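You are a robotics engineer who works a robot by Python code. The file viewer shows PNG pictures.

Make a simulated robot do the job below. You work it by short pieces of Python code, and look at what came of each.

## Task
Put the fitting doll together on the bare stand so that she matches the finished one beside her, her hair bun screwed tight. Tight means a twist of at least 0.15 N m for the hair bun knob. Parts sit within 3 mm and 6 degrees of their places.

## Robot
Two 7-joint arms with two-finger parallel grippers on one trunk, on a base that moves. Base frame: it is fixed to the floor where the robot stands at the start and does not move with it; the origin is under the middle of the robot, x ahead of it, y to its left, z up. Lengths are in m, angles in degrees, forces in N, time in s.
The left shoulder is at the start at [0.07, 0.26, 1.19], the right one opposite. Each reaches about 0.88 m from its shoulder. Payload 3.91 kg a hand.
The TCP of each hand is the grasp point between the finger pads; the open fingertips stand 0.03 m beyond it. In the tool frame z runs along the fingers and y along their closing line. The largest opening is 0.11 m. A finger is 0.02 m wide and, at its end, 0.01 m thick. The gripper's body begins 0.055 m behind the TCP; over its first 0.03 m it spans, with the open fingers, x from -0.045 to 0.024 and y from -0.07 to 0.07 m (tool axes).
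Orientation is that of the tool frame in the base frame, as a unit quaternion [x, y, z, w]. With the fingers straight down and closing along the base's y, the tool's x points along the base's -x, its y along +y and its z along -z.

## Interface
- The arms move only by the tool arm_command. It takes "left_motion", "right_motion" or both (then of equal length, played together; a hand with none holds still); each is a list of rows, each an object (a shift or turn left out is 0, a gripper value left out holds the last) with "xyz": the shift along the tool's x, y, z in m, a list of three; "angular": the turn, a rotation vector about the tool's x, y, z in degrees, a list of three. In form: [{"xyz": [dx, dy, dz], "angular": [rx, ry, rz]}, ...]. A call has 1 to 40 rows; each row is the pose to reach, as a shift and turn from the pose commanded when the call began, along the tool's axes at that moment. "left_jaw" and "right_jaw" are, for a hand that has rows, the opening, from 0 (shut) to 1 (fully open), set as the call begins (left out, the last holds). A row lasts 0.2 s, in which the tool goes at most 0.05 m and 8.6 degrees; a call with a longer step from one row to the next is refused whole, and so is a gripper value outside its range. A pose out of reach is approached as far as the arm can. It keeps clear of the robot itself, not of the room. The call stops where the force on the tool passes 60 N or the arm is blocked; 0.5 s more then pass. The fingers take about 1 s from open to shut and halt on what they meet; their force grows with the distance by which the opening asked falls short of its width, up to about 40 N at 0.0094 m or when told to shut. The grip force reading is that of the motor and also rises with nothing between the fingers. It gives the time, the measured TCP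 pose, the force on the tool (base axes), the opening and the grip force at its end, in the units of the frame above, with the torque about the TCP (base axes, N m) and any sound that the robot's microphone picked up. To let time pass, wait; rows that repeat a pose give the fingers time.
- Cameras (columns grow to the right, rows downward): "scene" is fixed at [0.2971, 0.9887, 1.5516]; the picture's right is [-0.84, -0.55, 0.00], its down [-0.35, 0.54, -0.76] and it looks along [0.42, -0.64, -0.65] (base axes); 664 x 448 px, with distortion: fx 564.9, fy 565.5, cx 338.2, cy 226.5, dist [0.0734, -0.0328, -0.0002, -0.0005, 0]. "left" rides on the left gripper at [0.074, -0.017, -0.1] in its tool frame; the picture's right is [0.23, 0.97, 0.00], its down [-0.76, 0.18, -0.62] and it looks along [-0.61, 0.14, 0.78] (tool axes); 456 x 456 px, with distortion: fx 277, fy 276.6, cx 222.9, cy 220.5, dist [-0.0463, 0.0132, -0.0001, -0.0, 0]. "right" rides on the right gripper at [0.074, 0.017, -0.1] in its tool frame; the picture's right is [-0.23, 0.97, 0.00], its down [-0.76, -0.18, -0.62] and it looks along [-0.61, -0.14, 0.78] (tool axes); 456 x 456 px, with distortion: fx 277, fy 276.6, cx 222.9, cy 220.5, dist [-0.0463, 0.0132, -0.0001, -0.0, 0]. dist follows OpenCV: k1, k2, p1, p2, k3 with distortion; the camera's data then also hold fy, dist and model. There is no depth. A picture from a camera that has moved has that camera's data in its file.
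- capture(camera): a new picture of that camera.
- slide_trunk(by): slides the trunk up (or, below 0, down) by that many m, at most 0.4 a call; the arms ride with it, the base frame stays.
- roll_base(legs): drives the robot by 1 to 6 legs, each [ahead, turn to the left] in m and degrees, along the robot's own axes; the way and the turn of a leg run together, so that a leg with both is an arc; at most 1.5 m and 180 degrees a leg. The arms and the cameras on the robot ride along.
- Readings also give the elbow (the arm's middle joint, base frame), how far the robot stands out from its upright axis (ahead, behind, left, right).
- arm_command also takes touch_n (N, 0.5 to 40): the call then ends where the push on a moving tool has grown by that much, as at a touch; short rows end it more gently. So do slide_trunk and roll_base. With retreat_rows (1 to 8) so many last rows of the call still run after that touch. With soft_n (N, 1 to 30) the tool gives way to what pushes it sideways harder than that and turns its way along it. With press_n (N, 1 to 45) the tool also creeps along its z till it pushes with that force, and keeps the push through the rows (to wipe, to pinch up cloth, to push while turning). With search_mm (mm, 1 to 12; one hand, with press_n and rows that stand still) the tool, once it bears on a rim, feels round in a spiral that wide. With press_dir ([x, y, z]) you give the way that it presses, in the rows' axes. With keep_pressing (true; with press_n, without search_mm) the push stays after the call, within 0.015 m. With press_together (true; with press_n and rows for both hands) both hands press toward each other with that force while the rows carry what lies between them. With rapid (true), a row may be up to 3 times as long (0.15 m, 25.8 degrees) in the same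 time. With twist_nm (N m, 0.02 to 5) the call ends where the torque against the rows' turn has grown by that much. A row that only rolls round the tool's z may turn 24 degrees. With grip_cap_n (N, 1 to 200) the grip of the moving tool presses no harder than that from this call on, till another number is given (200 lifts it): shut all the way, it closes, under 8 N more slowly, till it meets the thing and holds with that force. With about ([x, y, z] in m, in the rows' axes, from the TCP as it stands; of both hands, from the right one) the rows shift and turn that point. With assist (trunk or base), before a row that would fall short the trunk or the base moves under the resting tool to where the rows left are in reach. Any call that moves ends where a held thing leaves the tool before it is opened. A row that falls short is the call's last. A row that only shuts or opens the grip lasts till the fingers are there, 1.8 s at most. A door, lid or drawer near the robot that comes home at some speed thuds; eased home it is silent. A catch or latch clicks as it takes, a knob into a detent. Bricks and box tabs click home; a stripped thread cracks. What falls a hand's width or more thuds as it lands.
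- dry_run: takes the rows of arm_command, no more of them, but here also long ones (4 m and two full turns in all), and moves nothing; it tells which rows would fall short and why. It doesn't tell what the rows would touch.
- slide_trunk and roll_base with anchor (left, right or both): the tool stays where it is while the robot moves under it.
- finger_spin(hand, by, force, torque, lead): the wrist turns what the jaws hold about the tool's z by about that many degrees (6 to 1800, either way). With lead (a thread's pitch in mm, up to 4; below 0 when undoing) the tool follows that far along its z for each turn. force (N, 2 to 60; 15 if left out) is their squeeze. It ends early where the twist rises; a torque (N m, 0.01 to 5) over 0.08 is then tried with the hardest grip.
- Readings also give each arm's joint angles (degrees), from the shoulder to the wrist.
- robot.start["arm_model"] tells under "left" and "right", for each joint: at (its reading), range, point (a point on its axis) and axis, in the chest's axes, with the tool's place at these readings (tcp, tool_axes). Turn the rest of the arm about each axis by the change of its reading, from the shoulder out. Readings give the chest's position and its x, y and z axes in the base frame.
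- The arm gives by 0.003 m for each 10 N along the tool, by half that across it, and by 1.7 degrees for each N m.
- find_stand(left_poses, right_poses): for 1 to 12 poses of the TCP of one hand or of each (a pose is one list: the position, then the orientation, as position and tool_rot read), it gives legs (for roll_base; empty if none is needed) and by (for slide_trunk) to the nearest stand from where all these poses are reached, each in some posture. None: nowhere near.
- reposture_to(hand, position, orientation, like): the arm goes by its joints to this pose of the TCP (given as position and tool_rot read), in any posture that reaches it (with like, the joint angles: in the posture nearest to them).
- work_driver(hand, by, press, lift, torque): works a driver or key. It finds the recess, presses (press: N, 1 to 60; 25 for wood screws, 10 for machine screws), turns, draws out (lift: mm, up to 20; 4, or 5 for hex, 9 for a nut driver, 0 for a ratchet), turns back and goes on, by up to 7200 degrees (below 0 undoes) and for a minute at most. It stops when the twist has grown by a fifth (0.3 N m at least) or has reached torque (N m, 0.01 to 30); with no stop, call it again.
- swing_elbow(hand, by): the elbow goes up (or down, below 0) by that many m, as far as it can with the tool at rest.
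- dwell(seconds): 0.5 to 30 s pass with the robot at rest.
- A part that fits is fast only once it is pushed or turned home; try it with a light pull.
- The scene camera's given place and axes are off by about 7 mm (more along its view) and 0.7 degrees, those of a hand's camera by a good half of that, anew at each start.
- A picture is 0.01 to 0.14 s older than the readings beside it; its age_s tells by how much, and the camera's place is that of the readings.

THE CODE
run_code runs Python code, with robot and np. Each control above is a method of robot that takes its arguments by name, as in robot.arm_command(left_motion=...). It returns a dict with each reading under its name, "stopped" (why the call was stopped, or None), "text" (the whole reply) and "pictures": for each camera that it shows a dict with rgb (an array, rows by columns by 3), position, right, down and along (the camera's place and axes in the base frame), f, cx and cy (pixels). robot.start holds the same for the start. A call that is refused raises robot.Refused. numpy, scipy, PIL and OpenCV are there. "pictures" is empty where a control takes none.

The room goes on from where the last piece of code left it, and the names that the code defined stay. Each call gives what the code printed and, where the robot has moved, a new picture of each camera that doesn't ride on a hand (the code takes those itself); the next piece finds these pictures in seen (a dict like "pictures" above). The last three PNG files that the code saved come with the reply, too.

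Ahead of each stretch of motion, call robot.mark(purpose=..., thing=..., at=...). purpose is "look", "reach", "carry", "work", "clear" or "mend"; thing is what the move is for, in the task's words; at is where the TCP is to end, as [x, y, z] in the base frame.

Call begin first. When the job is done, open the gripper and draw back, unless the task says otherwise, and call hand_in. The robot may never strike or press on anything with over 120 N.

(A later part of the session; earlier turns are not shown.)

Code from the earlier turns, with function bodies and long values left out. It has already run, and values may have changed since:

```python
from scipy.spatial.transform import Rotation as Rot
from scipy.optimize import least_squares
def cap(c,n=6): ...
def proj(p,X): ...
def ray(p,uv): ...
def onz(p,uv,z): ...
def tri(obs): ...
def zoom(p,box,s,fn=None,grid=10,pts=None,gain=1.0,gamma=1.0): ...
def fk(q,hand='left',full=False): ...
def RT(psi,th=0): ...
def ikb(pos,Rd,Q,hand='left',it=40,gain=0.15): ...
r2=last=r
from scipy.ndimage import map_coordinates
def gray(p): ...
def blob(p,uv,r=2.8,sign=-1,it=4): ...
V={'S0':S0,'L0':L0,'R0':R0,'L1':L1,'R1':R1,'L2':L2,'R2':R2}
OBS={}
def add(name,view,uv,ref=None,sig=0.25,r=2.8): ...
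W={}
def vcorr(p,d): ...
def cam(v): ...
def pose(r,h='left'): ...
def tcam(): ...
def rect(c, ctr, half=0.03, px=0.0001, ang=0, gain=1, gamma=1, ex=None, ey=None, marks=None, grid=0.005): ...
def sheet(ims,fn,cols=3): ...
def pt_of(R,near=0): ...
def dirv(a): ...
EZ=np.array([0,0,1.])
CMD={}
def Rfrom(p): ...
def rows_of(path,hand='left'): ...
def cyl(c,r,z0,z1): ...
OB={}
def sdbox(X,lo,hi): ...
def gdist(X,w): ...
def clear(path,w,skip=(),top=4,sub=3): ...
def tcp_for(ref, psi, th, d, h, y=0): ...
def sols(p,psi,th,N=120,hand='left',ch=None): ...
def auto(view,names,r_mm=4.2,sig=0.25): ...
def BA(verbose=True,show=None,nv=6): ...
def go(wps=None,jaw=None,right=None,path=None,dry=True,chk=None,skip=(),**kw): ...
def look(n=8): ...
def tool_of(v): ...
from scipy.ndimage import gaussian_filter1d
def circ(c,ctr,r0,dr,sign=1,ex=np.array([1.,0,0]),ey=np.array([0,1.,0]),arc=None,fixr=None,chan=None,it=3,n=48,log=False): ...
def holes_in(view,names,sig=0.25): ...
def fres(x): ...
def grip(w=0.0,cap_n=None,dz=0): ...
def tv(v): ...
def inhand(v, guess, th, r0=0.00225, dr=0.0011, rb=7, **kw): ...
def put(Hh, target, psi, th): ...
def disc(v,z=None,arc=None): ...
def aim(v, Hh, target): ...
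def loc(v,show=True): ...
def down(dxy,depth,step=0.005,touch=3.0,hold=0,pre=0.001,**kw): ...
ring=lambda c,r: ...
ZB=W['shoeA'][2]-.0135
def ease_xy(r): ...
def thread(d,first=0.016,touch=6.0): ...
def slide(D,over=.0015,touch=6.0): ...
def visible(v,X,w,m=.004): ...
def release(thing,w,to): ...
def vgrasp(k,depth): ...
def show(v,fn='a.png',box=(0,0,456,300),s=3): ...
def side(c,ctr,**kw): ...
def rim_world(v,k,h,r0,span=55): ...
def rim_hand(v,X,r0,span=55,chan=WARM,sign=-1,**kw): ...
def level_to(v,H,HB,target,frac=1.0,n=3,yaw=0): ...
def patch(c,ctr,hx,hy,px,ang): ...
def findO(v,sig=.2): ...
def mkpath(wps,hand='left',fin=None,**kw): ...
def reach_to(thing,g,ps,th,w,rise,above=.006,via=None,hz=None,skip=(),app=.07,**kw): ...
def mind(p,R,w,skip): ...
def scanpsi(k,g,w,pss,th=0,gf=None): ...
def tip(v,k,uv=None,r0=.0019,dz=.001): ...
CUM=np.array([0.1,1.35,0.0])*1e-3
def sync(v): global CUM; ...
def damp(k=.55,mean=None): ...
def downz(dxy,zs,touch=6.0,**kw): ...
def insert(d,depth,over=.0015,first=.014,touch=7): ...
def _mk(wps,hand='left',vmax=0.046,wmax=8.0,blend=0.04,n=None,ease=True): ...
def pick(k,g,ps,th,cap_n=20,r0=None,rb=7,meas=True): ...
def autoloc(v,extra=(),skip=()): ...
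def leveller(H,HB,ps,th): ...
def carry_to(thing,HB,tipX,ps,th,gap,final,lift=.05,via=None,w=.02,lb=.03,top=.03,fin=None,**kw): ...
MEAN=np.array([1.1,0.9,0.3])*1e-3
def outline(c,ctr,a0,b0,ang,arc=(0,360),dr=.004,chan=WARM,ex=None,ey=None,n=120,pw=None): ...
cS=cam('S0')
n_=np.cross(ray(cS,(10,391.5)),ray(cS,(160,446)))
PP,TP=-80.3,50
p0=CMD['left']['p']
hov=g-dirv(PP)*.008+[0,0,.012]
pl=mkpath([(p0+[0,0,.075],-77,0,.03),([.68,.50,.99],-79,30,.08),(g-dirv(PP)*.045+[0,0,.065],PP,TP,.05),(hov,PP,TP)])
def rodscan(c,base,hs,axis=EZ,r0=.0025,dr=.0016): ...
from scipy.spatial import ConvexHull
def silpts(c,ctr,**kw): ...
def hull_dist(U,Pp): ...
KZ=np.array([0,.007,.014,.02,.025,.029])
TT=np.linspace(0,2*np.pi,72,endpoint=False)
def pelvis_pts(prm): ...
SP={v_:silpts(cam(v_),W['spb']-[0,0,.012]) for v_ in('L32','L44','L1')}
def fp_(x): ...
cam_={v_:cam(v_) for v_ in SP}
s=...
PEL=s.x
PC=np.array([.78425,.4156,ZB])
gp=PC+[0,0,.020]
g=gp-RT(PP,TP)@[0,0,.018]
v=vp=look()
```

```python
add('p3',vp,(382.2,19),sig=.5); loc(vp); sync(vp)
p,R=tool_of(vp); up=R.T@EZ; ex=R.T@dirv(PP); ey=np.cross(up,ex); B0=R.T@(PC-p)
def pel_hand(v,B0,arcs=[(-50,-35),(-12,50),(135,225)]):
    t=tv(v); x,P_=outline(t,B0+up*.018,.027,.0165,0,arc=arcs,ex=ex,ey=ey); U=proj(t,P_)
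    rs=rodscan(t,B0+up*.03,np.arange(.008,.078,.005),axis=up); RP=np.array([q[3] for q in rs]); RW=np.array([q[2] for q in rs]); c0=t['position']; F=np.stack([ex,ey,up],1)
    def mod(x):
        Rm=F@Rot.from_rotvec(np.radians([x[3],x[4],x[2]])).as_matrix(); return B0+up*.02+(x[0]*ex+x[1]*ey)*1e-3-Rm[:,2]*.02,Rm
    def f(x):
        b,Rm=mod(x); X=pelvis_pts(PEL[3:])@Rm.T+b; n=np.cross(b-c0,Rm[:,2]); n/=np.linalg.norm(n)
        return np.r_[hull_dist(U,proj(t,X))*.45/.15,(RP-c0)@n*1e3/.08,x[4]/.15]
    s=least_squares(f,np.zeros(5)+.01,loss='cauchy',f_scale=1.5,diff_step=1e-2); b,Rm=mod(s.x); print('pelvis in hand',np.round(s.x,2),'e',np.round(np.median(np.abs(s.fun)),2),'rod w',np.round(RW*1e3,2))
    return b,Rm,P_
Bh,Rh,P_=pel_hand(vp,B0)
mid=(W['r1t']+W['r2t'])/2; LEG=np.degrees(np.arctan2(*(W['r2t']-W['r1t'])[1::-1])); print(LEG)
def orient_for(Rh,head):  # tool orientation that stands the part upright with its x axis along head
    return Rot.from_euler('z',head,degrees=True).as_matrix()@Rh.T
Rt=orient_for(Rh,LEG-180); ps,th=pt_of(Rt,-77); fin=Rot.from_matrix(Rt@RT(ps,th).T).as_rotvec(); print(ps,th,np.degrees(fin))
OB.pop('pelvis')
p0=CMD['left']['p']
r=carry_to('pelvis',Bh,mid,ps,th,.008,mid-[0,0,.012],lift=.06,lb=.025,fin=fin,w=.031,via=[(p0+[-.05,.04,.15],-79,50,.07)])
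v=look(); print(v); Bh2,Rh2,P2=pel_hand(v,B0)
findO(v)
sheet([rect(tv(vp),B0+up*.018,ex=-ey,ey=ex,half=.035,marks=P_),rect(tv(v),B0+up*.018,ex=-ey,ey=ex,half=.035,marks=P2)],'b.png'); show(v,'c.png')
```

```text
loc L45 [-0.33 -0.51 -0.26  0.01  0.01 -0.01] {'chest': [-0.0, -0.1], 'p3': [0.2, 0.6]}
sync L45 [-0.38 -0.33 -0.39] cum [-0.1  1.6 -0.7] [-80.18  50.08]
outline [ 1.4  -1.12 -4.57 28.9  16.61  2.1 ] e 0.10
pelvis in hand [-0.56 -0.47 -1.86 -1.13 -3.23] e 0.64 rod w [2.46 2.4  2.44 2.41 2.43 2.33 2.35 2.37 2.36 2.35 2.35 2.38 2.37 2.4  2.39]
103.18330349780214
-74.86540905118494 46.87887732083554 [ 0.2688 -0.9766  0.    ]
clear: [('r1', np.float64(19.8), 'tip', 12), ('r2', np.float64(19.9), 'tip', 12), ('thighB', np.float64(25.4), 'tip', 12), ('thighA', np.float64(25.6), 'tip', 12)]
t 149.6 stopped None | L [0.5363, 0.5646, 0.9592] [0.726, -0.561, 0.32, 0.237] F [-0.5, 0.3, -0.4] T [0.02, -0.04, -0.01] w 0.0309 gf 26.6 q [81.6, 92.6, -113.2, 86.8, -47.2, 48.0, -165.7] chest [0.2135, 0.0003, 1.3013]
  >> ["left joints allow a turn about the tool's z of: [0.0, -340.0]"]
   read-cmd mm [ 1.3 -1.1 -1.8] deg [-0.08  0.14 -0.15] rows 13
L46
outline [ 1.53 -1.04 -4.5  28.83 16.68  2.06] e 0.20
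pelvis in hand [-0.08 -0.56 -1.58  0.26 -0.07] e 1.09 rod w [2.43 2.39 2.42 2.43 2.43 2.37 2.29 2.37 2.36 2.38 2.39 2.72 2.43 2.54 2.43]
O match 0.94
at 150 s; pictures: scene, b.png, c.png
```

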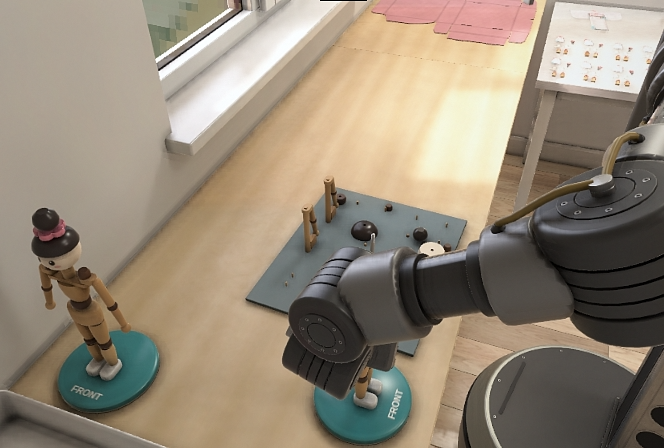

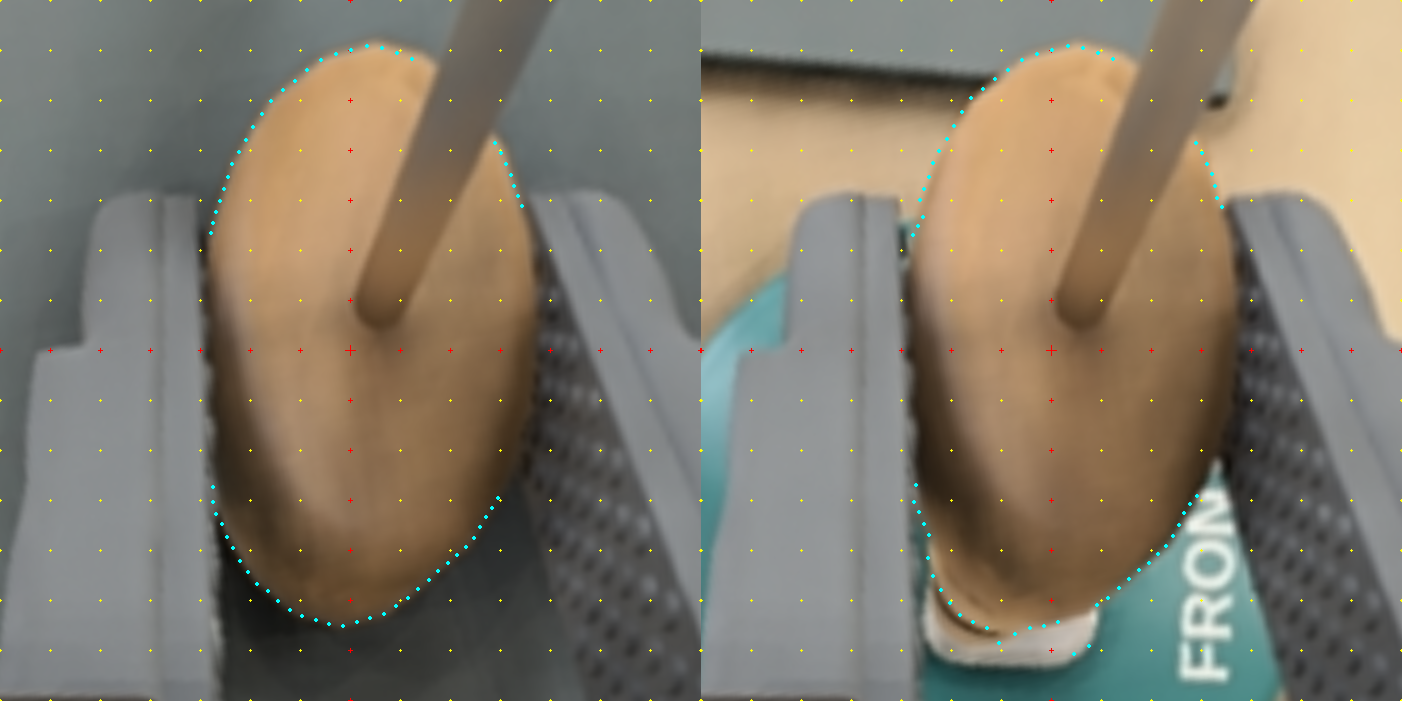

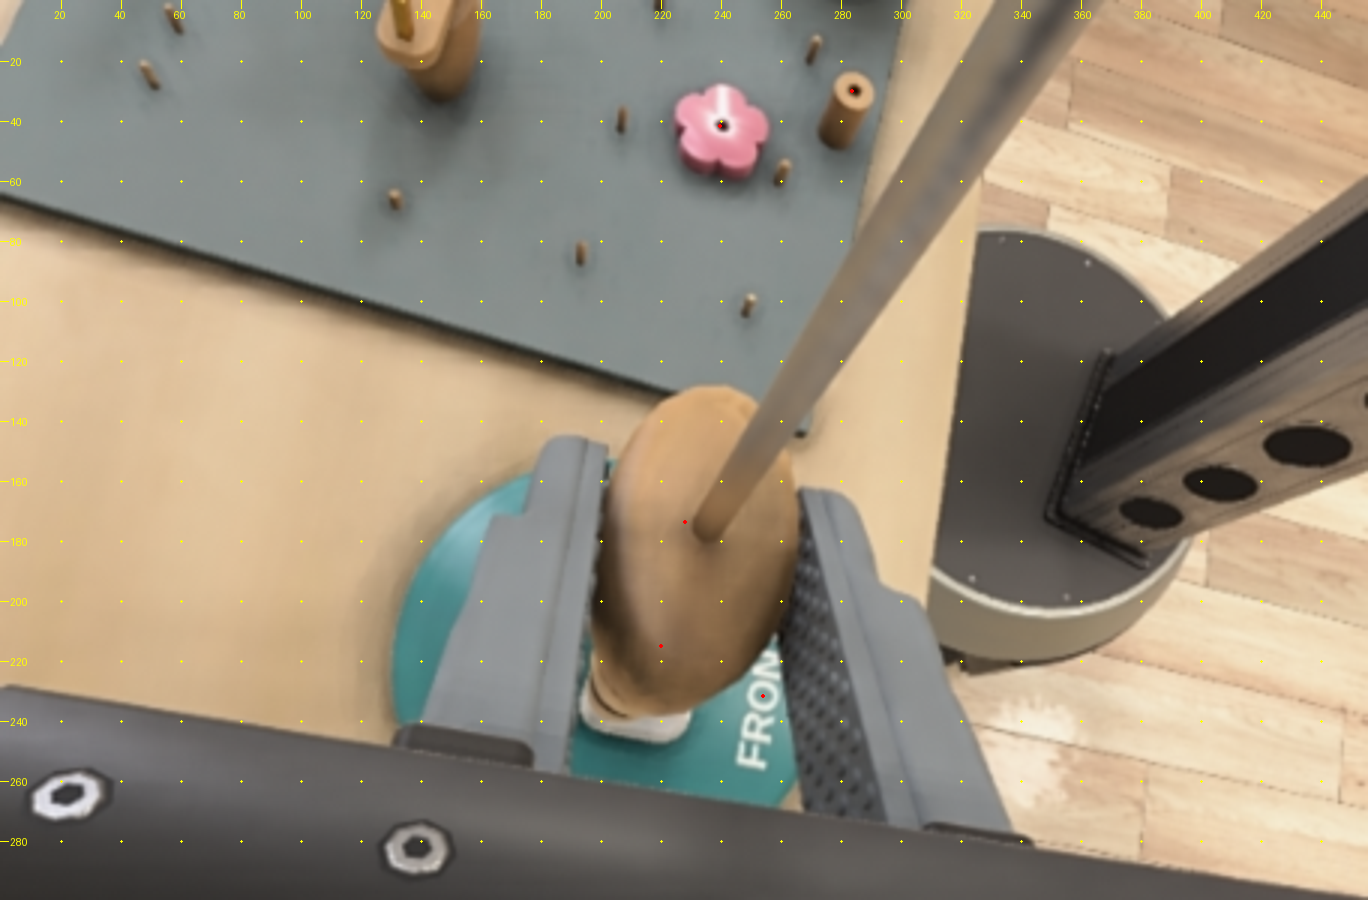

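```python
def pel_hand(v,B0,arcs=[(-50,-35),(-12,50),(135,225)],fr=None):
    ex_,ey_,up_=fr or (ex,ey,up)
    t=tv(v); x,P_=outline(t,B0+up_*.018,.027,.0165,0,arc=arcs,ex=ex_,ey=ey_); U=proj(t,P_)
    rs=rodscan(t,B0+up_*.03,np.arange(.008,.078,.005),axis=up_); RP=np.array([q[3] for q in rs]); c0=t['position']; F=np.stack([ex_,ey_,up_],1)
    def mod(x):
        Rm=F@Rot.from_rotvec(np.radians([x[3],0,x[2]])).as_matrix(); return B0+up_*.02+(x[0]*ex_+x[1]*ey_)*1e-3-Rm[:,2]*.02,Rm
    def f(x):
        b,Rm=mod(x); X=pelvis_pts(PEL[3:])@Rm.T+b; n=np.cross(b-c0,Rm[:,2]); n/=np.linalg.norm(n)
        return np.r_[hull_dist(U,proj(t,X))*.45/.15,(RP-c0)@n*1e3/.08]
    s=least_squares(f,np.zeros(4)+.01,loss='cauchy',f_scale=1.5,diff_step=1e-2); print(v,'pelvis',np.round(s.x,2),'e',np.round(np.median(np.abs(s.fun)),2))
    return s.x,mod
p4,R4=tool_of('L44'); u4=R4.T@EZ; e4=R4.T@dirv(PP)
x44,_=pel_hand('L44',R4.T@(PC-p4),fr=(e4,np.cross(u4,e4),u4))
x45,mod=pel_hand('L45',B0); x46,_=pel_hand('L46',B0,arcs=[(-50,-35),(-12,50),(135,150),(195,225)])
autoloc('L46')
S46=cap('scene',10); p,R=tool_of('L46'); b,Rm=mod(x45)
tipw=p+R@(b+Rm[:,2]*.1845); print(tipw)
zoom(S46,(350,220,395,270),16,'a.png',grid=5,pts=proj(cam(S46),[tipw-R@Rm[:,2]*h for h in(0,.01,.02)]))
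c=cam('L46'); zoom(V['L46'],(35,0,75,35),20,'b.png',grid=5,pts=proj(c,[PC+dirv(99.7)*s_+[0,0,h] for s_ in(-.0125,.0125) for h in(0,.005,.01)]))
```

```text
outline [ 1.66 -0.25 -5.18 29.56 17.06  1.93] e 0.14
L44 pelvis [-0.2   0.16 -1.68  0.25] e 0.75
outline [ 1.4  -1.12 -4.57 28.9  16.61  2.1 ] e 0.10
L45 pelvis [-0.31 -0.55 -1.91  0.23] e 0.74
outline [ 1.65 -1.05 -4.54 28.6  16.52  2.12] e 0.13
L46 pelvis [-0.03 -0.57 -1.55  0.3 ] e 0.77
loc L46 [-0.1   0.06  0.01  0.    0.   -0.  ] {'O': [0.0, 0.0]}
sync L46 [ 1.98  0.81 -0.25] cum [ 1.9  2.4 -0.9] [-75.15  47.09]
[0.5397 0.5441 1.1133]
at 150 s; pictures: a.png, b.png
```

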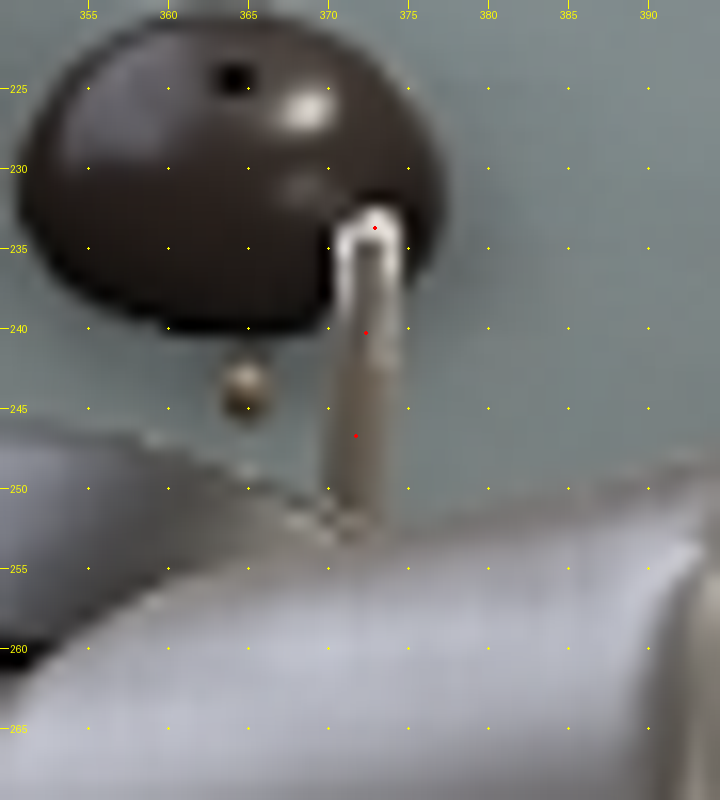

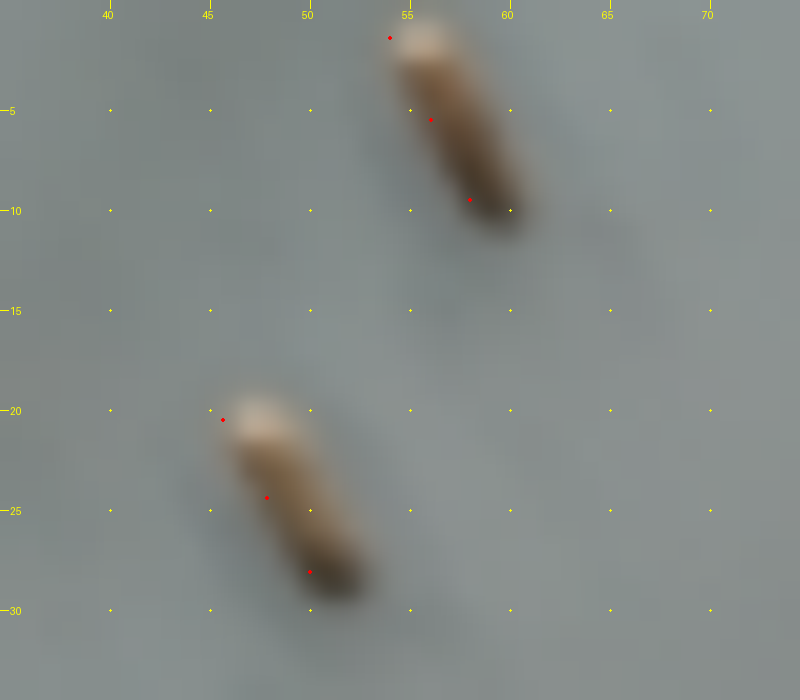

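```python
c=cam('L46')
for k in('flower','neck'):
    X,r_,e=circ(c,onz(c,blob(V['L46'],proj(c,W[k]),4,it=8),W[k][2]),.0026,.0012); print(k,proj(c,X)-proj(c,W[k]),r_,e); OBS[k]['L46']=(proj(c,X),.35)
print(disc('L46',arc=[(-25,40)]))
BA(show=['r1t','r2t','O','flower','neck'],nv=2); sync('L46')
p,R=tool_of('L45'); up=R.T@EZ; ex=R.T@dirv(PP); ey=np.cross(up,ex); B0=R.T@(PC-p)
x45,mod=pel_hand('L45',B0); xx=x45-[-.12,.1,-1.5,.2]; Bh,Rh=mod(xx); print(xx,(Bh+Rh[:,2]*.018)*1e3)
mid=(W['r1t']+W['r2t'])/2; LEG=np.degrees(np.arctan2(*(W['r2t']-W['r1t'])[1::-1]))
def pose_to(v,Bh,Rh,head,target,n=4):
    p,R=tool_of(v); rv=Rot.from_matrix(orient_for(Rh,head)@R.T).as_rotvec(); c=CMD['left']; b0=p+R@Bh; out=[]
    for f in np.arange(1,n+1)/n:
        fx=np.sin(min(1,f*1.25)*np.pi/2); fz=f*(2-f); dR=Rot.from_rotvec(rv*fx).as_matrix(); b=b0+(target-b0)*[fx,fx,fz]; out.append((b-dR@R@Bh,dR@c['R'],c['psi']+np.degrees(rv[2])*fx))
    print('turn',np.round(np.degrees(rv),2),'shift',np.round((target-b0)*1e3,2)); return out
pl=pose_to('L46',Bh,Rh,LEG-180,mid+[0,0,.004]+damp(.4))
r=go(path=pl)
v=look(); findO(v); c=cam(v)
for k in('flower','neck'):
    if proj(c,W[k])[1]>5:
        X,r_,e=circ(c,onz(c,blob(V[v],proj(c,W[k]),4,it=8),W[k][2]),.0026,.0012); print(k,proj(c,X)-proj(c,W[k]),r_,e); OBS[k][v]=(proj(c,X),.35)
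loc(v); sync(v); _=pose_to(v,Bh,Rh,LEG-180,mid); show(v,'c.png')
```

```text
flower [0.9947 0.0315] 0.0023353543948178798 0.059075499319846334
neck [0.9253 0.1267] 0.0023904140310762024 0.04315871252623539
(array([0.5395, 0.552 , 0.7946]), np.float64(0.0751657183541073), np.float64(0.043237315109514764))
cost 80.5 n 388
scene [-1.    0.75 -2.43 -0.1   0.08 -0.09] +- [1.55 1.77 1.51 0.09 0.08 0.09]
left [-3.46  2.45  6.06  0.32  0.2  -0.19] +- [0.14 0.26 0.45 0.04 0.04 0.05]
L45 [-0.26 -0.32 -0.14  0.01  0.01 -0.01]
L46 [0.11 0.16 0.04 0.01 0.   0.05]
r1t [0.5432 0.5399 0.9217] [0.2 0.2 0.5] {}
r2t [0.5375 0.5643 0.9217] [0.2 0.2 0.5] {}
O [0.4897 0.5404 0.7965] [0.2 0.2 0.6] {}
flower [0.5909 0.3424 0.796 ] [0.2 0.2 0.5] {}
neck [0.5501 0.3134 0.8101] [0.3 0.3 0.6] {}
sync L46 [0.23 0.11 0.02] cum [ 2.1  2.5 -0.9] [-75.1   47.08]
outline [ 1.29 -1.06 -4.61 28.95 16.68  2.09] e 0.08
L45 pelvis [-0.43 -0.49 -1.96  0.22] e 0.85
[-0.3131 -0.587  -0.4608  0.0231] [-0.7321 -0.1789 19.5843]
turn [-3.18  0.28 -1.18] shift [-0.51 -1.56 -3.28]
t 150.4 stopped None | L [0.5353, 0.5631, 0.9581] [0.715, -0.558, 0.331, 0.26] F [-0.3, 0.4, -0.2] T [-0.01, 0.0, 0.06] w 0.0309 gf 26.8 q [80.3, 91.0, -114.3, 84.2, -46.4, 52.5, -167.0] chest [0.214, 0.0004, 1.3013]
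  >> ["left joints allow a turn about the tool's z of: [0.0, -340.0]"]
   read-cmd mm [-1.8 -3.8  1.3] deg [0.07 0.1  0.01] rows 4
O match 0.95 flower [1.4713 0.0101] 0.00232021367585332 0.08172454052860025
neck [ 1.546  -0.1475] 0.0023335497819293553 0.05397812309556156
loc L47 [ 1.24  0.2  -0.52  0.02 -0.02  0.02] {'neck': [-0.2, 0.1], 'flower': [-0.2, -0.0], 'O': [0.0, -0.0]}
sync L47 [-1.03 -1.66  0.98] cum [1.1 0.9 0.1] [-76.12  49.86]
turn [-0.22 -0.06 -0.14] shift [ 0.62  0.88 -4.93]
at 150 s; pictures: scene, c.png
```

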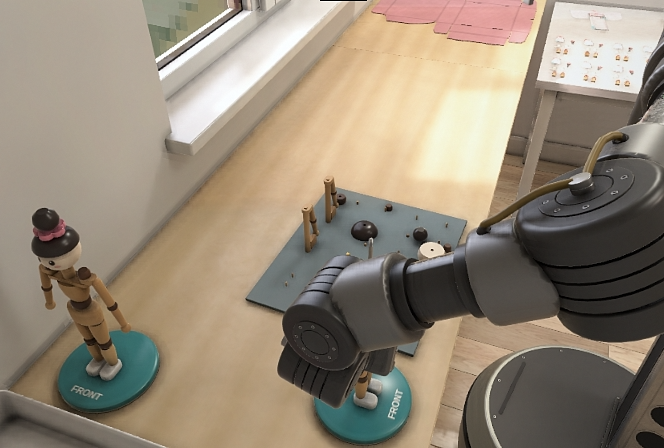

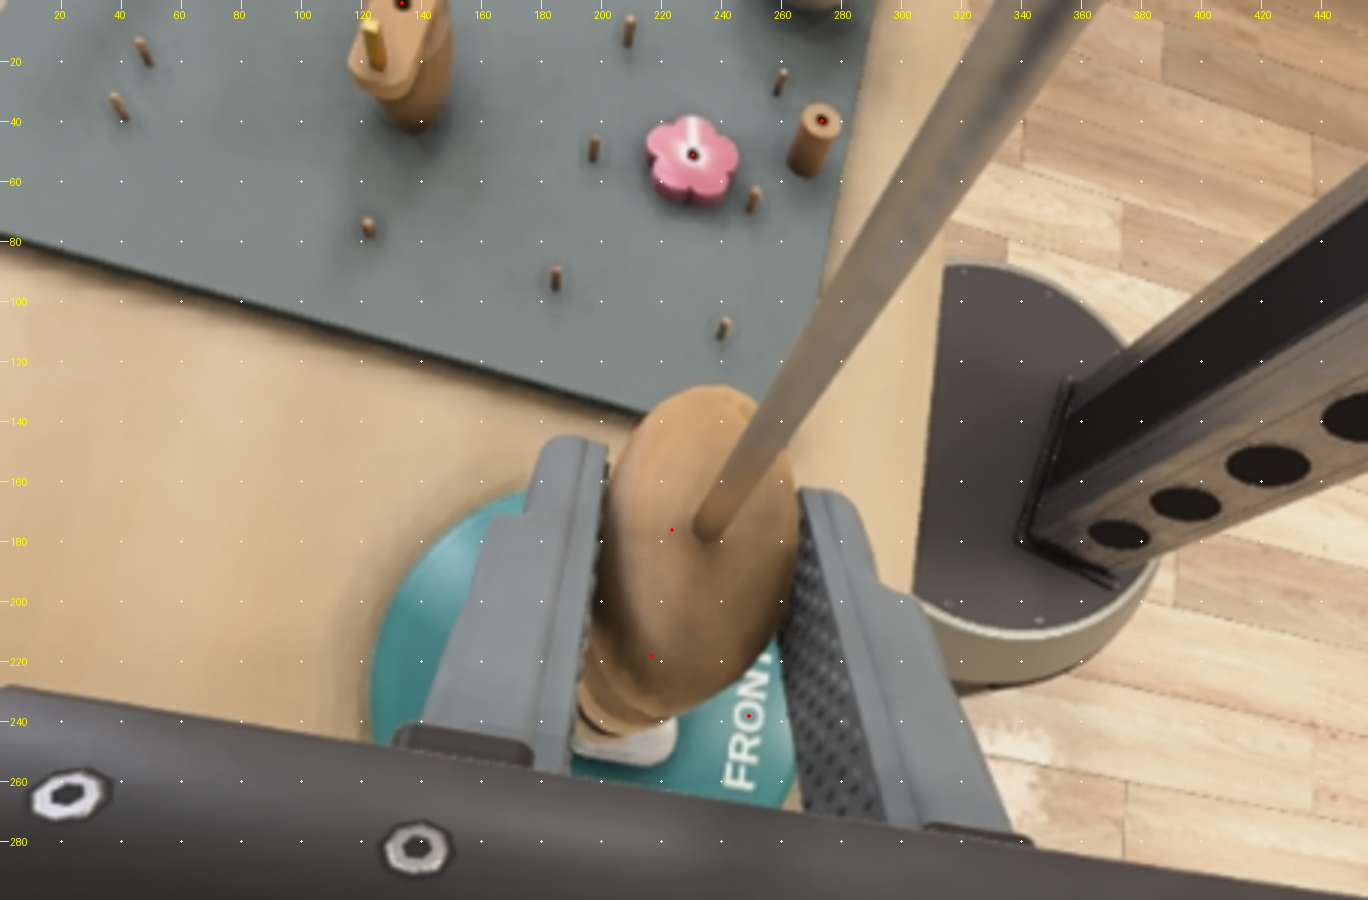

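```python
pl=pose_to(v,Bh,Rh,LEG-180,mid+[0,0,.002],n=2); e_=pl[-1]
pl+=[(e_[0]-[0,0,z],e_[1],e_[2]) for z in(.0015,.003,.0045,.006,.009,.012,.014,.015)]
r=go(path=pl,dry=False,touch_n=5)
CMD['left']['p'][:2]=e_[0][:2]; CMD['left']['R']=e_[1]
def locb(v):
    findO(v); c=cam(v)
    for k in('flower','neck'):
        if proj(c,W[k])[1]>5:
            X,r_,e=circ(c,onz(c,blob(V[v],proj(c,W[k]),4,it=8),W[k][2]),.0026,.0012); OBS[k][v]=(proj(c,X),.35)
    loc(v); sync(v)
v=look(); locb(v); _=pose_to(v,Bh,Rh,LEG-180,mid); pel_hand(v,B0,arcs=[(-50,-35),(-12,50),(200,225)]); show(v,'a.png')
```

```text
turn [-0.22 -0.06 -0.14] shift [ 0.62  0.88 -2.93]
t 153.1 stopped stopped in row 10 (left hand): the force on the tool changed by as much as was asked; the commanded pose now lies on the row's line, as far along as the tool got | L [0.5379, 0.5641, 0.9416] [0.713, -0.558, 0.333, 0.262] F [-0.4, -0.4, 0.8] T [0.05, 0.03, 0.01] w 0.0309 gf 27.0 q [77.7, 89.3, -116.1, 82.2, -41.2, 54.1, -165.9] chest [0.2138, 0.0001, 1.3013]
  >> ["left joints allow a turn about the tool's z of: [0.0, -330.0]", 'heard: snap', "stopped in row 10 (left hand): the force on the tool changed by as much as was asked; the commanded pose now lies on the row's line, as far along as the tool got"]
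   read-cmd mm [0. 0. 0.] deg [-0.07  0.04  0.01] rows 10
O match 0.93 loc L48 [-0.54 -0.66  0.79 -0.01  0.02  0.04] {'neck': [-0.3, -0.1], 'flower': [-0.2, -0.1], 'O': [0.3, 0.0]}
sync L48 [0.48 0.4  0.96] cum [1.6 1.3 1. ] [-76.25  50.22]
turn [ 0.1   0.16 -0.01] shift [-0.56 -0.35 10.22]
outline [ 2.59 -1.67 -1.04 27.59 16.84  1.99] e 0.08
L48 pelvis [-0.03 -0.61 -0.99  0.03] e 0.69
at 153 s; pictures: scene, a.png
```

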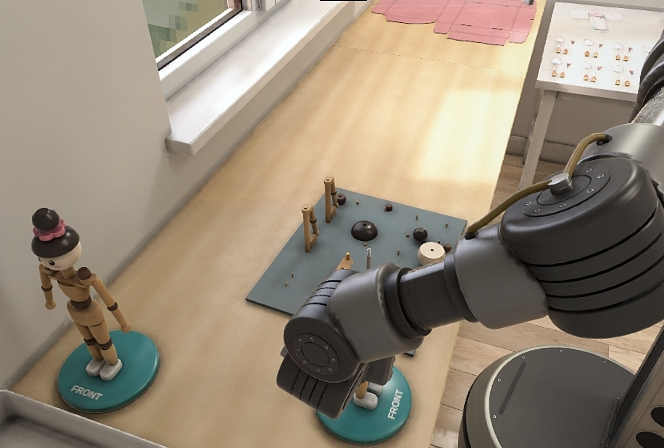

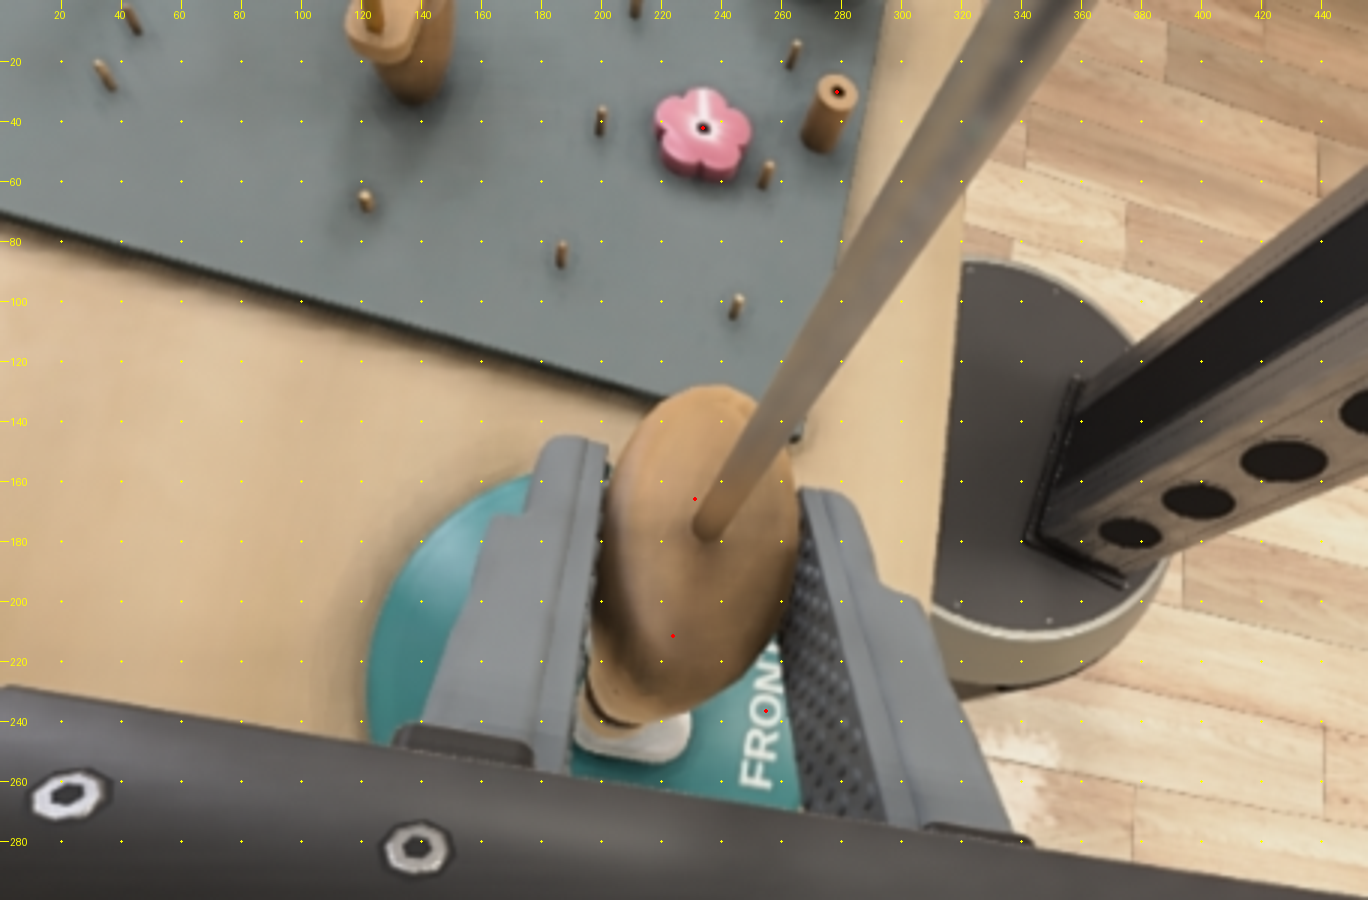

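```python
robot.mark(purpose='work',thing='pelvis',at=(CMD['left']['p']-[0,0,.002]).tolist())
r=downz([0,0],[.001,.002,.003],touch=12)
v=look(); locb(v); _=pose_to(v,Bh,Rh,LEG-180,mid)
```

```text
t 153.9 stopped None | L [0.5379, 0.5641, 0.9415] [0.713, -0.558, 0.335, 0.262] F [-0.6, 0.2, 8.0] T [-0.04, 0.12, -0.04] w 0.0309 gf 26.6 q [77.4, 89.1, -116.1, 81.9, -40.7, 54.5, -165.9] chest [0.2134, -0.0012, 1.2998]
  >> ["left joints allow a turn about the tool's z of: [0.0, -330.0]"]
   read-cmd mm [ 0.7 -2.5  1.9] deg [-0.2  -0.12  0.07] rows 3
O match 0.93 loc L49 [-0.41  0.24  0.82 -0.01  0.01  0.01] {'neck': [-0.1, -0.2], 'flower': [-0.1, -0.1], 'O': [0.1, 0.1]}
sync L49 [-0.49 -0.08  2.37] cum [1.1 1.2 3.4] [-76.11  50.37]
turn [ 0.22  0.3  -0.14] shift [-0.19 -0.21 10.81]
at 154 s; pictures: scene
```

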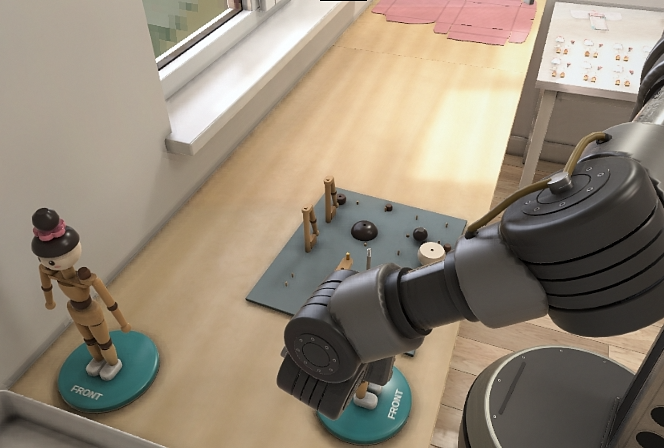

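```python
def simq(path,q0=None,ch=None):
    q=np.array(last['left_joint angles'] if q0 is None else q0,float)[None]; ch=np.array(last['chest position']) if ch is None else ch; out=[]
    for p,R,_ in path:
        q,e,m,el=ikb((p-ch)[None],R[None],q,it=9,gain=.05); out.append((q[0].copy(),e[0],m[0]))
    return out
def segd(X,a,b):
    t=np.clip((X-a)@(b-a)/((b-a)@(b-a)),0,1); return np.linalg.norm(X-a-t[:,None]*(b-a),axis=1).min()
def links(q,ch=None):
    ch=np.array(last['chest position']) if ch is None else ch; t,Rt,pts,_=fk(q,full=True); P=pts+ch
    return [('upper',P[1],P[3],.065),('fore',P[3],P[4],.06),('wr',P[4],P[5],.055),('fl',P[5],P[6],.05)]
def armclear(path,names=('spine','model'),ch=None,q0=None):
    S=simq(path,q0,ch); best={}
    for i,(q,e,m) in enumerate(S):
        for n,a,b,rad in links(q,ch):
            for k in names:
                d=segd(OB[k],a,b)-rad
                if d<best.get(k,(9,))[0]: best[k]=(round(d*1e3),n,i) if False else (d,n,i)
    print('arm clear',{k:(round(v[0]*1e3),v[1],v[2]) for k,v in best.items()},'end q',np.round(S[-1][0]),'min margin',round(min(s[2] for s in S)),'err',round(max(s[1] for s in S)*1e3,1),'elbow',np.round(links(S[-1][0],ch)[0][2],2)); return S
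SC=mid.copy(); ZP=0.9105
OB['spine']=np.vstack([cyl(SC,.003,.94,1.096)]); OB['hips']=np.vstack([cyl(SC+dirv(LEG)*s,.016,.91,.94) for s in(-.01,0,.01)])
for v_ in('L13','L28','L44','L40'): print(v_,V[v_]['last']['left_elbow'],V[v_]['last']['left_joint angles'])
for th in(45,50): scanpsi('waist',None,.036,range(0,121,15),th,gf=lambda ps:tcp_for(W['waist'],ps,th,-.001,ZB+.001))
PW,TW=60,48
g=tcp_for(W['waist'],PW,TW,-.001,ZB+.001); p0=CMD['left']['p']
pl=mkpath([(p0+dirv(LEG)*.05+[0,0,.03],-76,50,.03),([.66,.58,1.06],-65,48,.08),([.76,.3,1.05],15,TW,.1),(g-dirv(PW)*.03+[0,0,.11],PW,TW,.05),(g+[0,0,.02],PW,TW)])
print(len(pl)); clear(pl,.04,top=6); S=armclear(pl); print(robot.dry_run(left_motion=rows_of(pl))['text'])
for ps in(-77,-55,-35):
    for z in(1.14,.97):
        Q,m,e=sols(SC*[1,1,0]+[0,0,z]-dirv(ps)*.02,ps,TW); print(ps,z,np.round(Q[0]),round(m[0]),e[0]<1e-3)
```

```text
L13 [0.5223, 0.5409, 1.2088] [71.2, 52.2, -102.6, 91.7, -41.4, -3.0, -114.3]
L28 [0.5346, 0.5397, 1.2386] [80.1, 50.9, -118.4, 102.3, -55.5, -13.3, -45.4]
L44 [0.5428, 0.4935, 1.1545] [63.0, 42.4, -110.8, 35.4, -26.0, 64.8, -150.2]
L40 [0.649, 0.3155, 1.2054] [78.1, 12.5, -116.8, 107.8, -65.2, -19.6, -73.1]
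waist [(0, -6, 'arm2'), (15, -4, 'arm2'), (30, -5, 'arm2'), (45, -3, 'arm2'), (60, 1, 'arm2'), (75, 6, 'pegs'), (90, 6, 'pegs'), (105, 8, 'pegs'), (120, 8, 'pegs')]
waist [(0, -5, 'arm2'), (15, -4, 'arm2'), (30, -4, 'arm2'), (45, -2, 'arm2'), (60, 3, 'arm2'), (75, 4, 'pegs'), (90, 6, 'pegs'), (105, 8, 'pegs'), (120, 8, 'pegs')]
25
clear: [('hips', np.float64(3.0), 'tip', 1), ('arm2', np.float64(5.4), 'tip', 24), ('waist', np.float64(9.2), 'tip', 24), ('spine', np.float64(12.7), 'body', 7), ('thighA', np.float64(15.5), 'tip', 0), ('r2', np.float64(17.6), 'tip', 0)]
arm clear {'spine': (38, 'fl', 7), 'model': (201, 'fl', 5)} end q [  69.  -20. -139.   30.  -78.  -18.   35.] min margin 0 err 24.1 elbow [0.6  0.11 1.16]
every row is in reach
-77 1.14 [   9.  116.  -45.   97.  -25.   67. -144.] 28 True
-77 0.97 [ -33.  105.  -30.   88.    3.   58. -141.] 31 True
-55 1.14 [  62.  113.  -71.  106.  -47.   47. -133.] 34 True
-55 0.97 [   9.  103.  -69.   98.    7.   41. -127.] 44 True
-35 1.14 [  92.  119.  -85.  118.  -54.   28. -115.] 26 True
-35 0.97 [ -24.  109.  -61.  108.   42.   19. -108.] 36 True
at 154 s; pictures: scene
```

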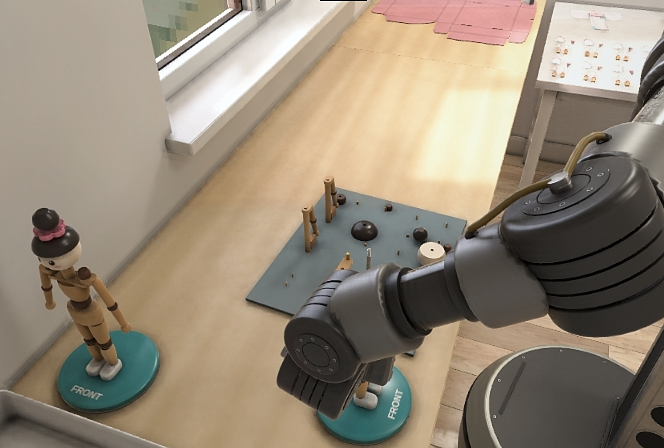

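```python
h2,e=tri([(cam('L3'),np.array([354.5,48.5])),(cam('L2'),np.array([76.8,136.3])),(cam('S0'),np.array([336,205.]))]); print(h2,e,h2-W['arm2'],W['waist'])
h1,e=tri([(cam('L13'),np.array([176,44.5])),(cam('L2'),np.array([128,138.5])),(cam('R1'),np.array([431.5,147.5]))]); print(h1,e,h1-W['arm1'])
e1,e=tri([(cam('L13'),np.array([151,33.])),(cam('L2'),np.array([128.3,146.5])),(cam('S0'),np.array([312.5,220.]))]); print(e1,e,e1-W['arm1'])
hv=h1-W['arm1']
for k in('arm1','arm2'):
    sh=W[k]+dirv(-80.3)*.016-[0,0,.009]
    OB[k]=np.vstack([cyl(W[k],.009,.889,.897),cyl(W[k]+dirv(-80.3)*.009,.009,.889,.897)]+[cyl(q,.0075,q[2]-.004,q[2]+.004) for q in np.linspace(sh,W[k]+hv,12)])
for th in(25,45): scanpsi('waist',None,.035,range(45,121,10),th,gf=lambda ps:tcp_for(W['waist'],ps,th,-.001 if th>40 else .005,ZB+.001))
for th in(25,45):
    for ps in(65,80,95):
        for dz in(0,-.08,.08):
            Q,m,e=sols(tcp_for(W['waist'],ps,th,0,ZB+.001),ps,th,ch=np.array(last['chest position'])+[0,0,dz]); print(th,ps,dz,np.round(Q[0]),round(m[0]),e[0]<1e-3)
sheet([rect(cam('L3'),[.835,.18,.803],half=.04,px=.04/300),rect(cam('L2'),[.835,.18,.803],half=.04,px=.04/300)],'a.png')
```

```text
[0.8265 0.1904 0.8041] [array([ 1., -0.]), array([ 0.5, -0.8]), array([-0.3, -0.3])] [ 0.0056 -0.0387 -0.0925] [0.8367 0.1595 0.8039]
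[0.8107 0.2887 0.8045] [array([ 1. , -1.6]), array([ 0.5, -0.1]), array([0.1, 0.2])] [ 0.0066 -0.039  -0.0921]
[0.8094 0.2994 0.844 ] [array([4. , 0.9]), array([0.3, 0.9]), array([0. , 0.2])] [ 0.0053 -0.0283 -0.0527]
waist [(45, -2, 'arm2'), (55, 0, 'arm2'), (65, 4, 'arm2'), (75, 7, 'arm2'), (85, 7, 'pegs'), (95, 8, 'pegs'), (105, 9, 'pegs'), (115, 9, 'pegs')]
waist [(45, -3, 'arm2'), (55, -1, 'arm2'), (65, 2, 'arm2'), (75, 5, 'arm2'), (85, 6, 'pegs'), (95, 8, 'pegs'), (105, 9, 'pegs'), (115, 9, 'pegs')]
25 65 0 [ 45.   1. -36.  51. -50. -90. -39.] 24 True
25 65 -0.08 [  87.   -4. -127.   58.  -73.   -3.   41.] 11 True
25 65 0.08 [ 45.  -2. -48.  35. -24. -74. -54.] 21 True
25 80 0 [ 47.  -2. -33.  43. -43. -93. -33.] 21 True
25 80 -0.08 [  85.   -9. -130.   44.  -76.    6.   47.] 8 True
25 80 0.08 [ 48.  -9. -42.  20.  -6. -74. -61.] 14 True
25 95 0 [ 47.  -5. -32.  40. -18. -97. -43.] 18 True
25 95 -0.08 [  56.  -16.  -45.   22.   78. -100. -130.] 6 True
25 95 0.08 [ 56. -16. 145.   2.  -0.  67. 124.] 0 False
45 65 0 [ 48.  -2. -60.  45. -40. -94. -32.] 21 True
45 65 -0.08 [  46.    4.  -60.   68.   -5. -110.  -67.] 5 True
45 65 0.08 [ 47. -15. -69.  10.  -0. -70. -60.] 8 True
45 80 0 [ 49.  -9. -59.  33.  -3. -96. -56.] 14 True
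45 80 -0.08 [  62.  -12.  -44.   20.  -71. -101.    1.] 11 True
45 80 0.08 [ 57. -23. 121.  25.   0.  60. 126.] 0 False
45 95 0 [ 57. -20. -51.   2.   0. -87. -50.] 0 False
45 95 -0.08 [  59.  -12.  -40.   23.  -37. -107.  -22.] 8 True
45 95 0.08 [ 59. -23. 129.  25.   0.  68. 134.] 0 False
at 154 s; pictures: a.png
```

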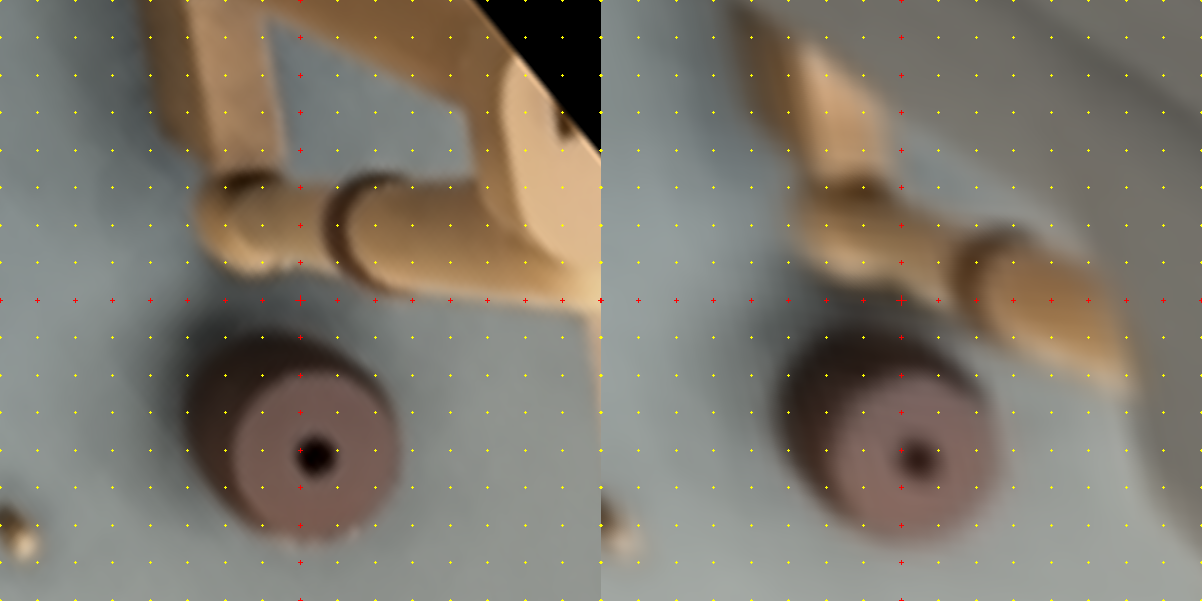

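```python
p0=CMD['left']['p']
for PW,TW in((82,40),(88,40),(85,25)):
    g=tcp_for(W['waist'],PW,TW,.001 if TW>30 else .005,ZB+.001)
    pl=mkpath([(p0+dirv(LEG)*.06+[0,0,.02],-76,50,.025),([.67,.60,1.06],-70,46,.08),([.77,.3,1.04],15,TW,.1),(g-dirv(PW)*.035+[0,0,.13],PW,TW,.06),(g+[0,0,.02],PW,TW)])
    print(PW,TW,len(pl)); clear(pl,.04,top=6); S=armclear(pl); print(robot.dry_run(left_motion=rows_of(pl+[(g,RT(PW,TW),PW)]))['text']); clear([(g,RT(PW,TW),0)],.036)
    Hh=RT(PW,TW).T@(np.r_[W['waist'][:2],ZB]-g); clear([(put(Hh,SC*[1,1,0]+[0,0,.94+z],-60,TW),RT(-60,TW),0) for z in(.1,.05,.03,.02,0)],.036)
```

```text
82 40 29
clear: [('hips', np.float64(3.7), 'tip', 1), ('waist', np.float64(9.2), 'tip', 28), ('arm2', np.float64(12.0), 'tip', 28), ('thighA', np.float64(13.1), 'tip', 0), ('pegs', np.float64(16.8), 'tip', 28), ('spine', np.float64(17.2), 'tip', 0)]
arm clear {'spine': (55, 'fl', 8), 'model': (179, 'fl', 5)} end q [  81.  -23. -147.   29.  -55.   54.   69.] min margin 0 err 238.1 elbow [0.62 0.1  1.22]
left hand would fall short: row 2, 3, 25, 26, 27, 28, 29, 30 (row 2: joint 3, 7 at its end (1 is at the shoulder); short by 0.006 m and 0.0 degrees; another posture of the arm reaches the last pose; with assist the robot looks for a place from which the rows are in reach)
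clear: [('waist', np.float64(4.9), 'tip', 0), ('pegs', np.float64(6.7), 'tip', 0), ('arm2', np.float64(8.2), 'tip', 0), ('arm2post', np.float64(45.8), 'tip', 0)]
clear: [('hips', np.float64(1.7), 'tip', 4), ('spine', np.float64(3.5), 'cam', 4), ('r2', np.float64(23.9), 'tip', 4), ('r1', np.float64(24.4), 'tip', 4)]
88 40 30
clear: [('hips', np.float64(3.8), 'tip', 1), ('waist', np.float64(9.2), 'tip', 29), ('thighA', np.float64(13.1), 'tip', 0), ('arm2', np.float64(14.2), 'tip', 29), ('pegs', np.float64(14.5), 'tip', 29), ('spine', np.float64(17.2), 'tip', 0)]
arm clear {'spine': (56, 'fl', 8), 'model': (180, 'fl', 5)} end q [  84.  -23. -147.   31.  -48.   63.   78.] min margin 0 err 281.0 elbow [0.62 0.1  1.24]
left hand would fall short: row 2, 3, 25, 26, 27, 28, 29, 30, 31 (row 2: joint 3, 7 at its end (1 is at the shoulder); short by 0.006 m and 0.0 degrees; another posture of the arm reaches the last pose; with assist the robot looks for a place from which the rows are in reach)
clear: [('waist', np.float64(4.9), 'tip', 0), ('pegs', np.float64(6.2), 'tip', 0), ('arm2', np.float64(10.4), 'tip', 0), ('arm2post', np.float64(48.1), 'tip', 0)]
clear: [('hips', np.float64(1.7), 'tip', 4), ('spine', np.float64(3.5), 'cam', 4), ('r2', np.float64(23.9), 'tip', 4), ('r1', np.float64(24.4), 'tip', 4)]
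85 25 30
clear: [('hips', np.float64(3.8), 'tip', 1), ('waist', np.float64(9.7), 'tip', 29), ('arm2', np.float64(12.8), 'tip', 29), ('pegs', np.float64(12.9), 'tip', 29), ('thighA', np.float64(13.1), 'tip', 0), ('spine', np.float64(17.2), 'tip', 0)]
arm clear {'spine': (65, 'fl', 8), 'model': (179, 'fl', 6)} end q [  73.  -19. -147.   20.  -69.   27.   48.] min margin 0 err 34.1 elbow [0.61 0.12 1.17]
left hand would fall short: row 2, 3, 28, 29, 30, 31 (row 2: joint 3, 7 at its end (1 is at the shoulder); short by 0.006 m and 0.0 degrees; another posture of the arm reaches the last pose; with assist the robot looks for a place from which the rows are in reach)
clear: [('waist', np.float64(4.9), 'tip', 0), ('pegs', np.float64(6.8), 'tip', 0), ('arm2', np.float64(10.5), 'tip', 0), ('arm2post', np.float64(48.2), 'tip', 0)]
clear: [('spine', np.float64(-1.6), 'stalk', 4), ('hips', np.float64(1.1), 'tip', 4), ('r2', np.float64(22.5), 'tip', 4), ('r1', np.float64(25.7), 'tip', 4)]
at 154 s; pictures: scene
```

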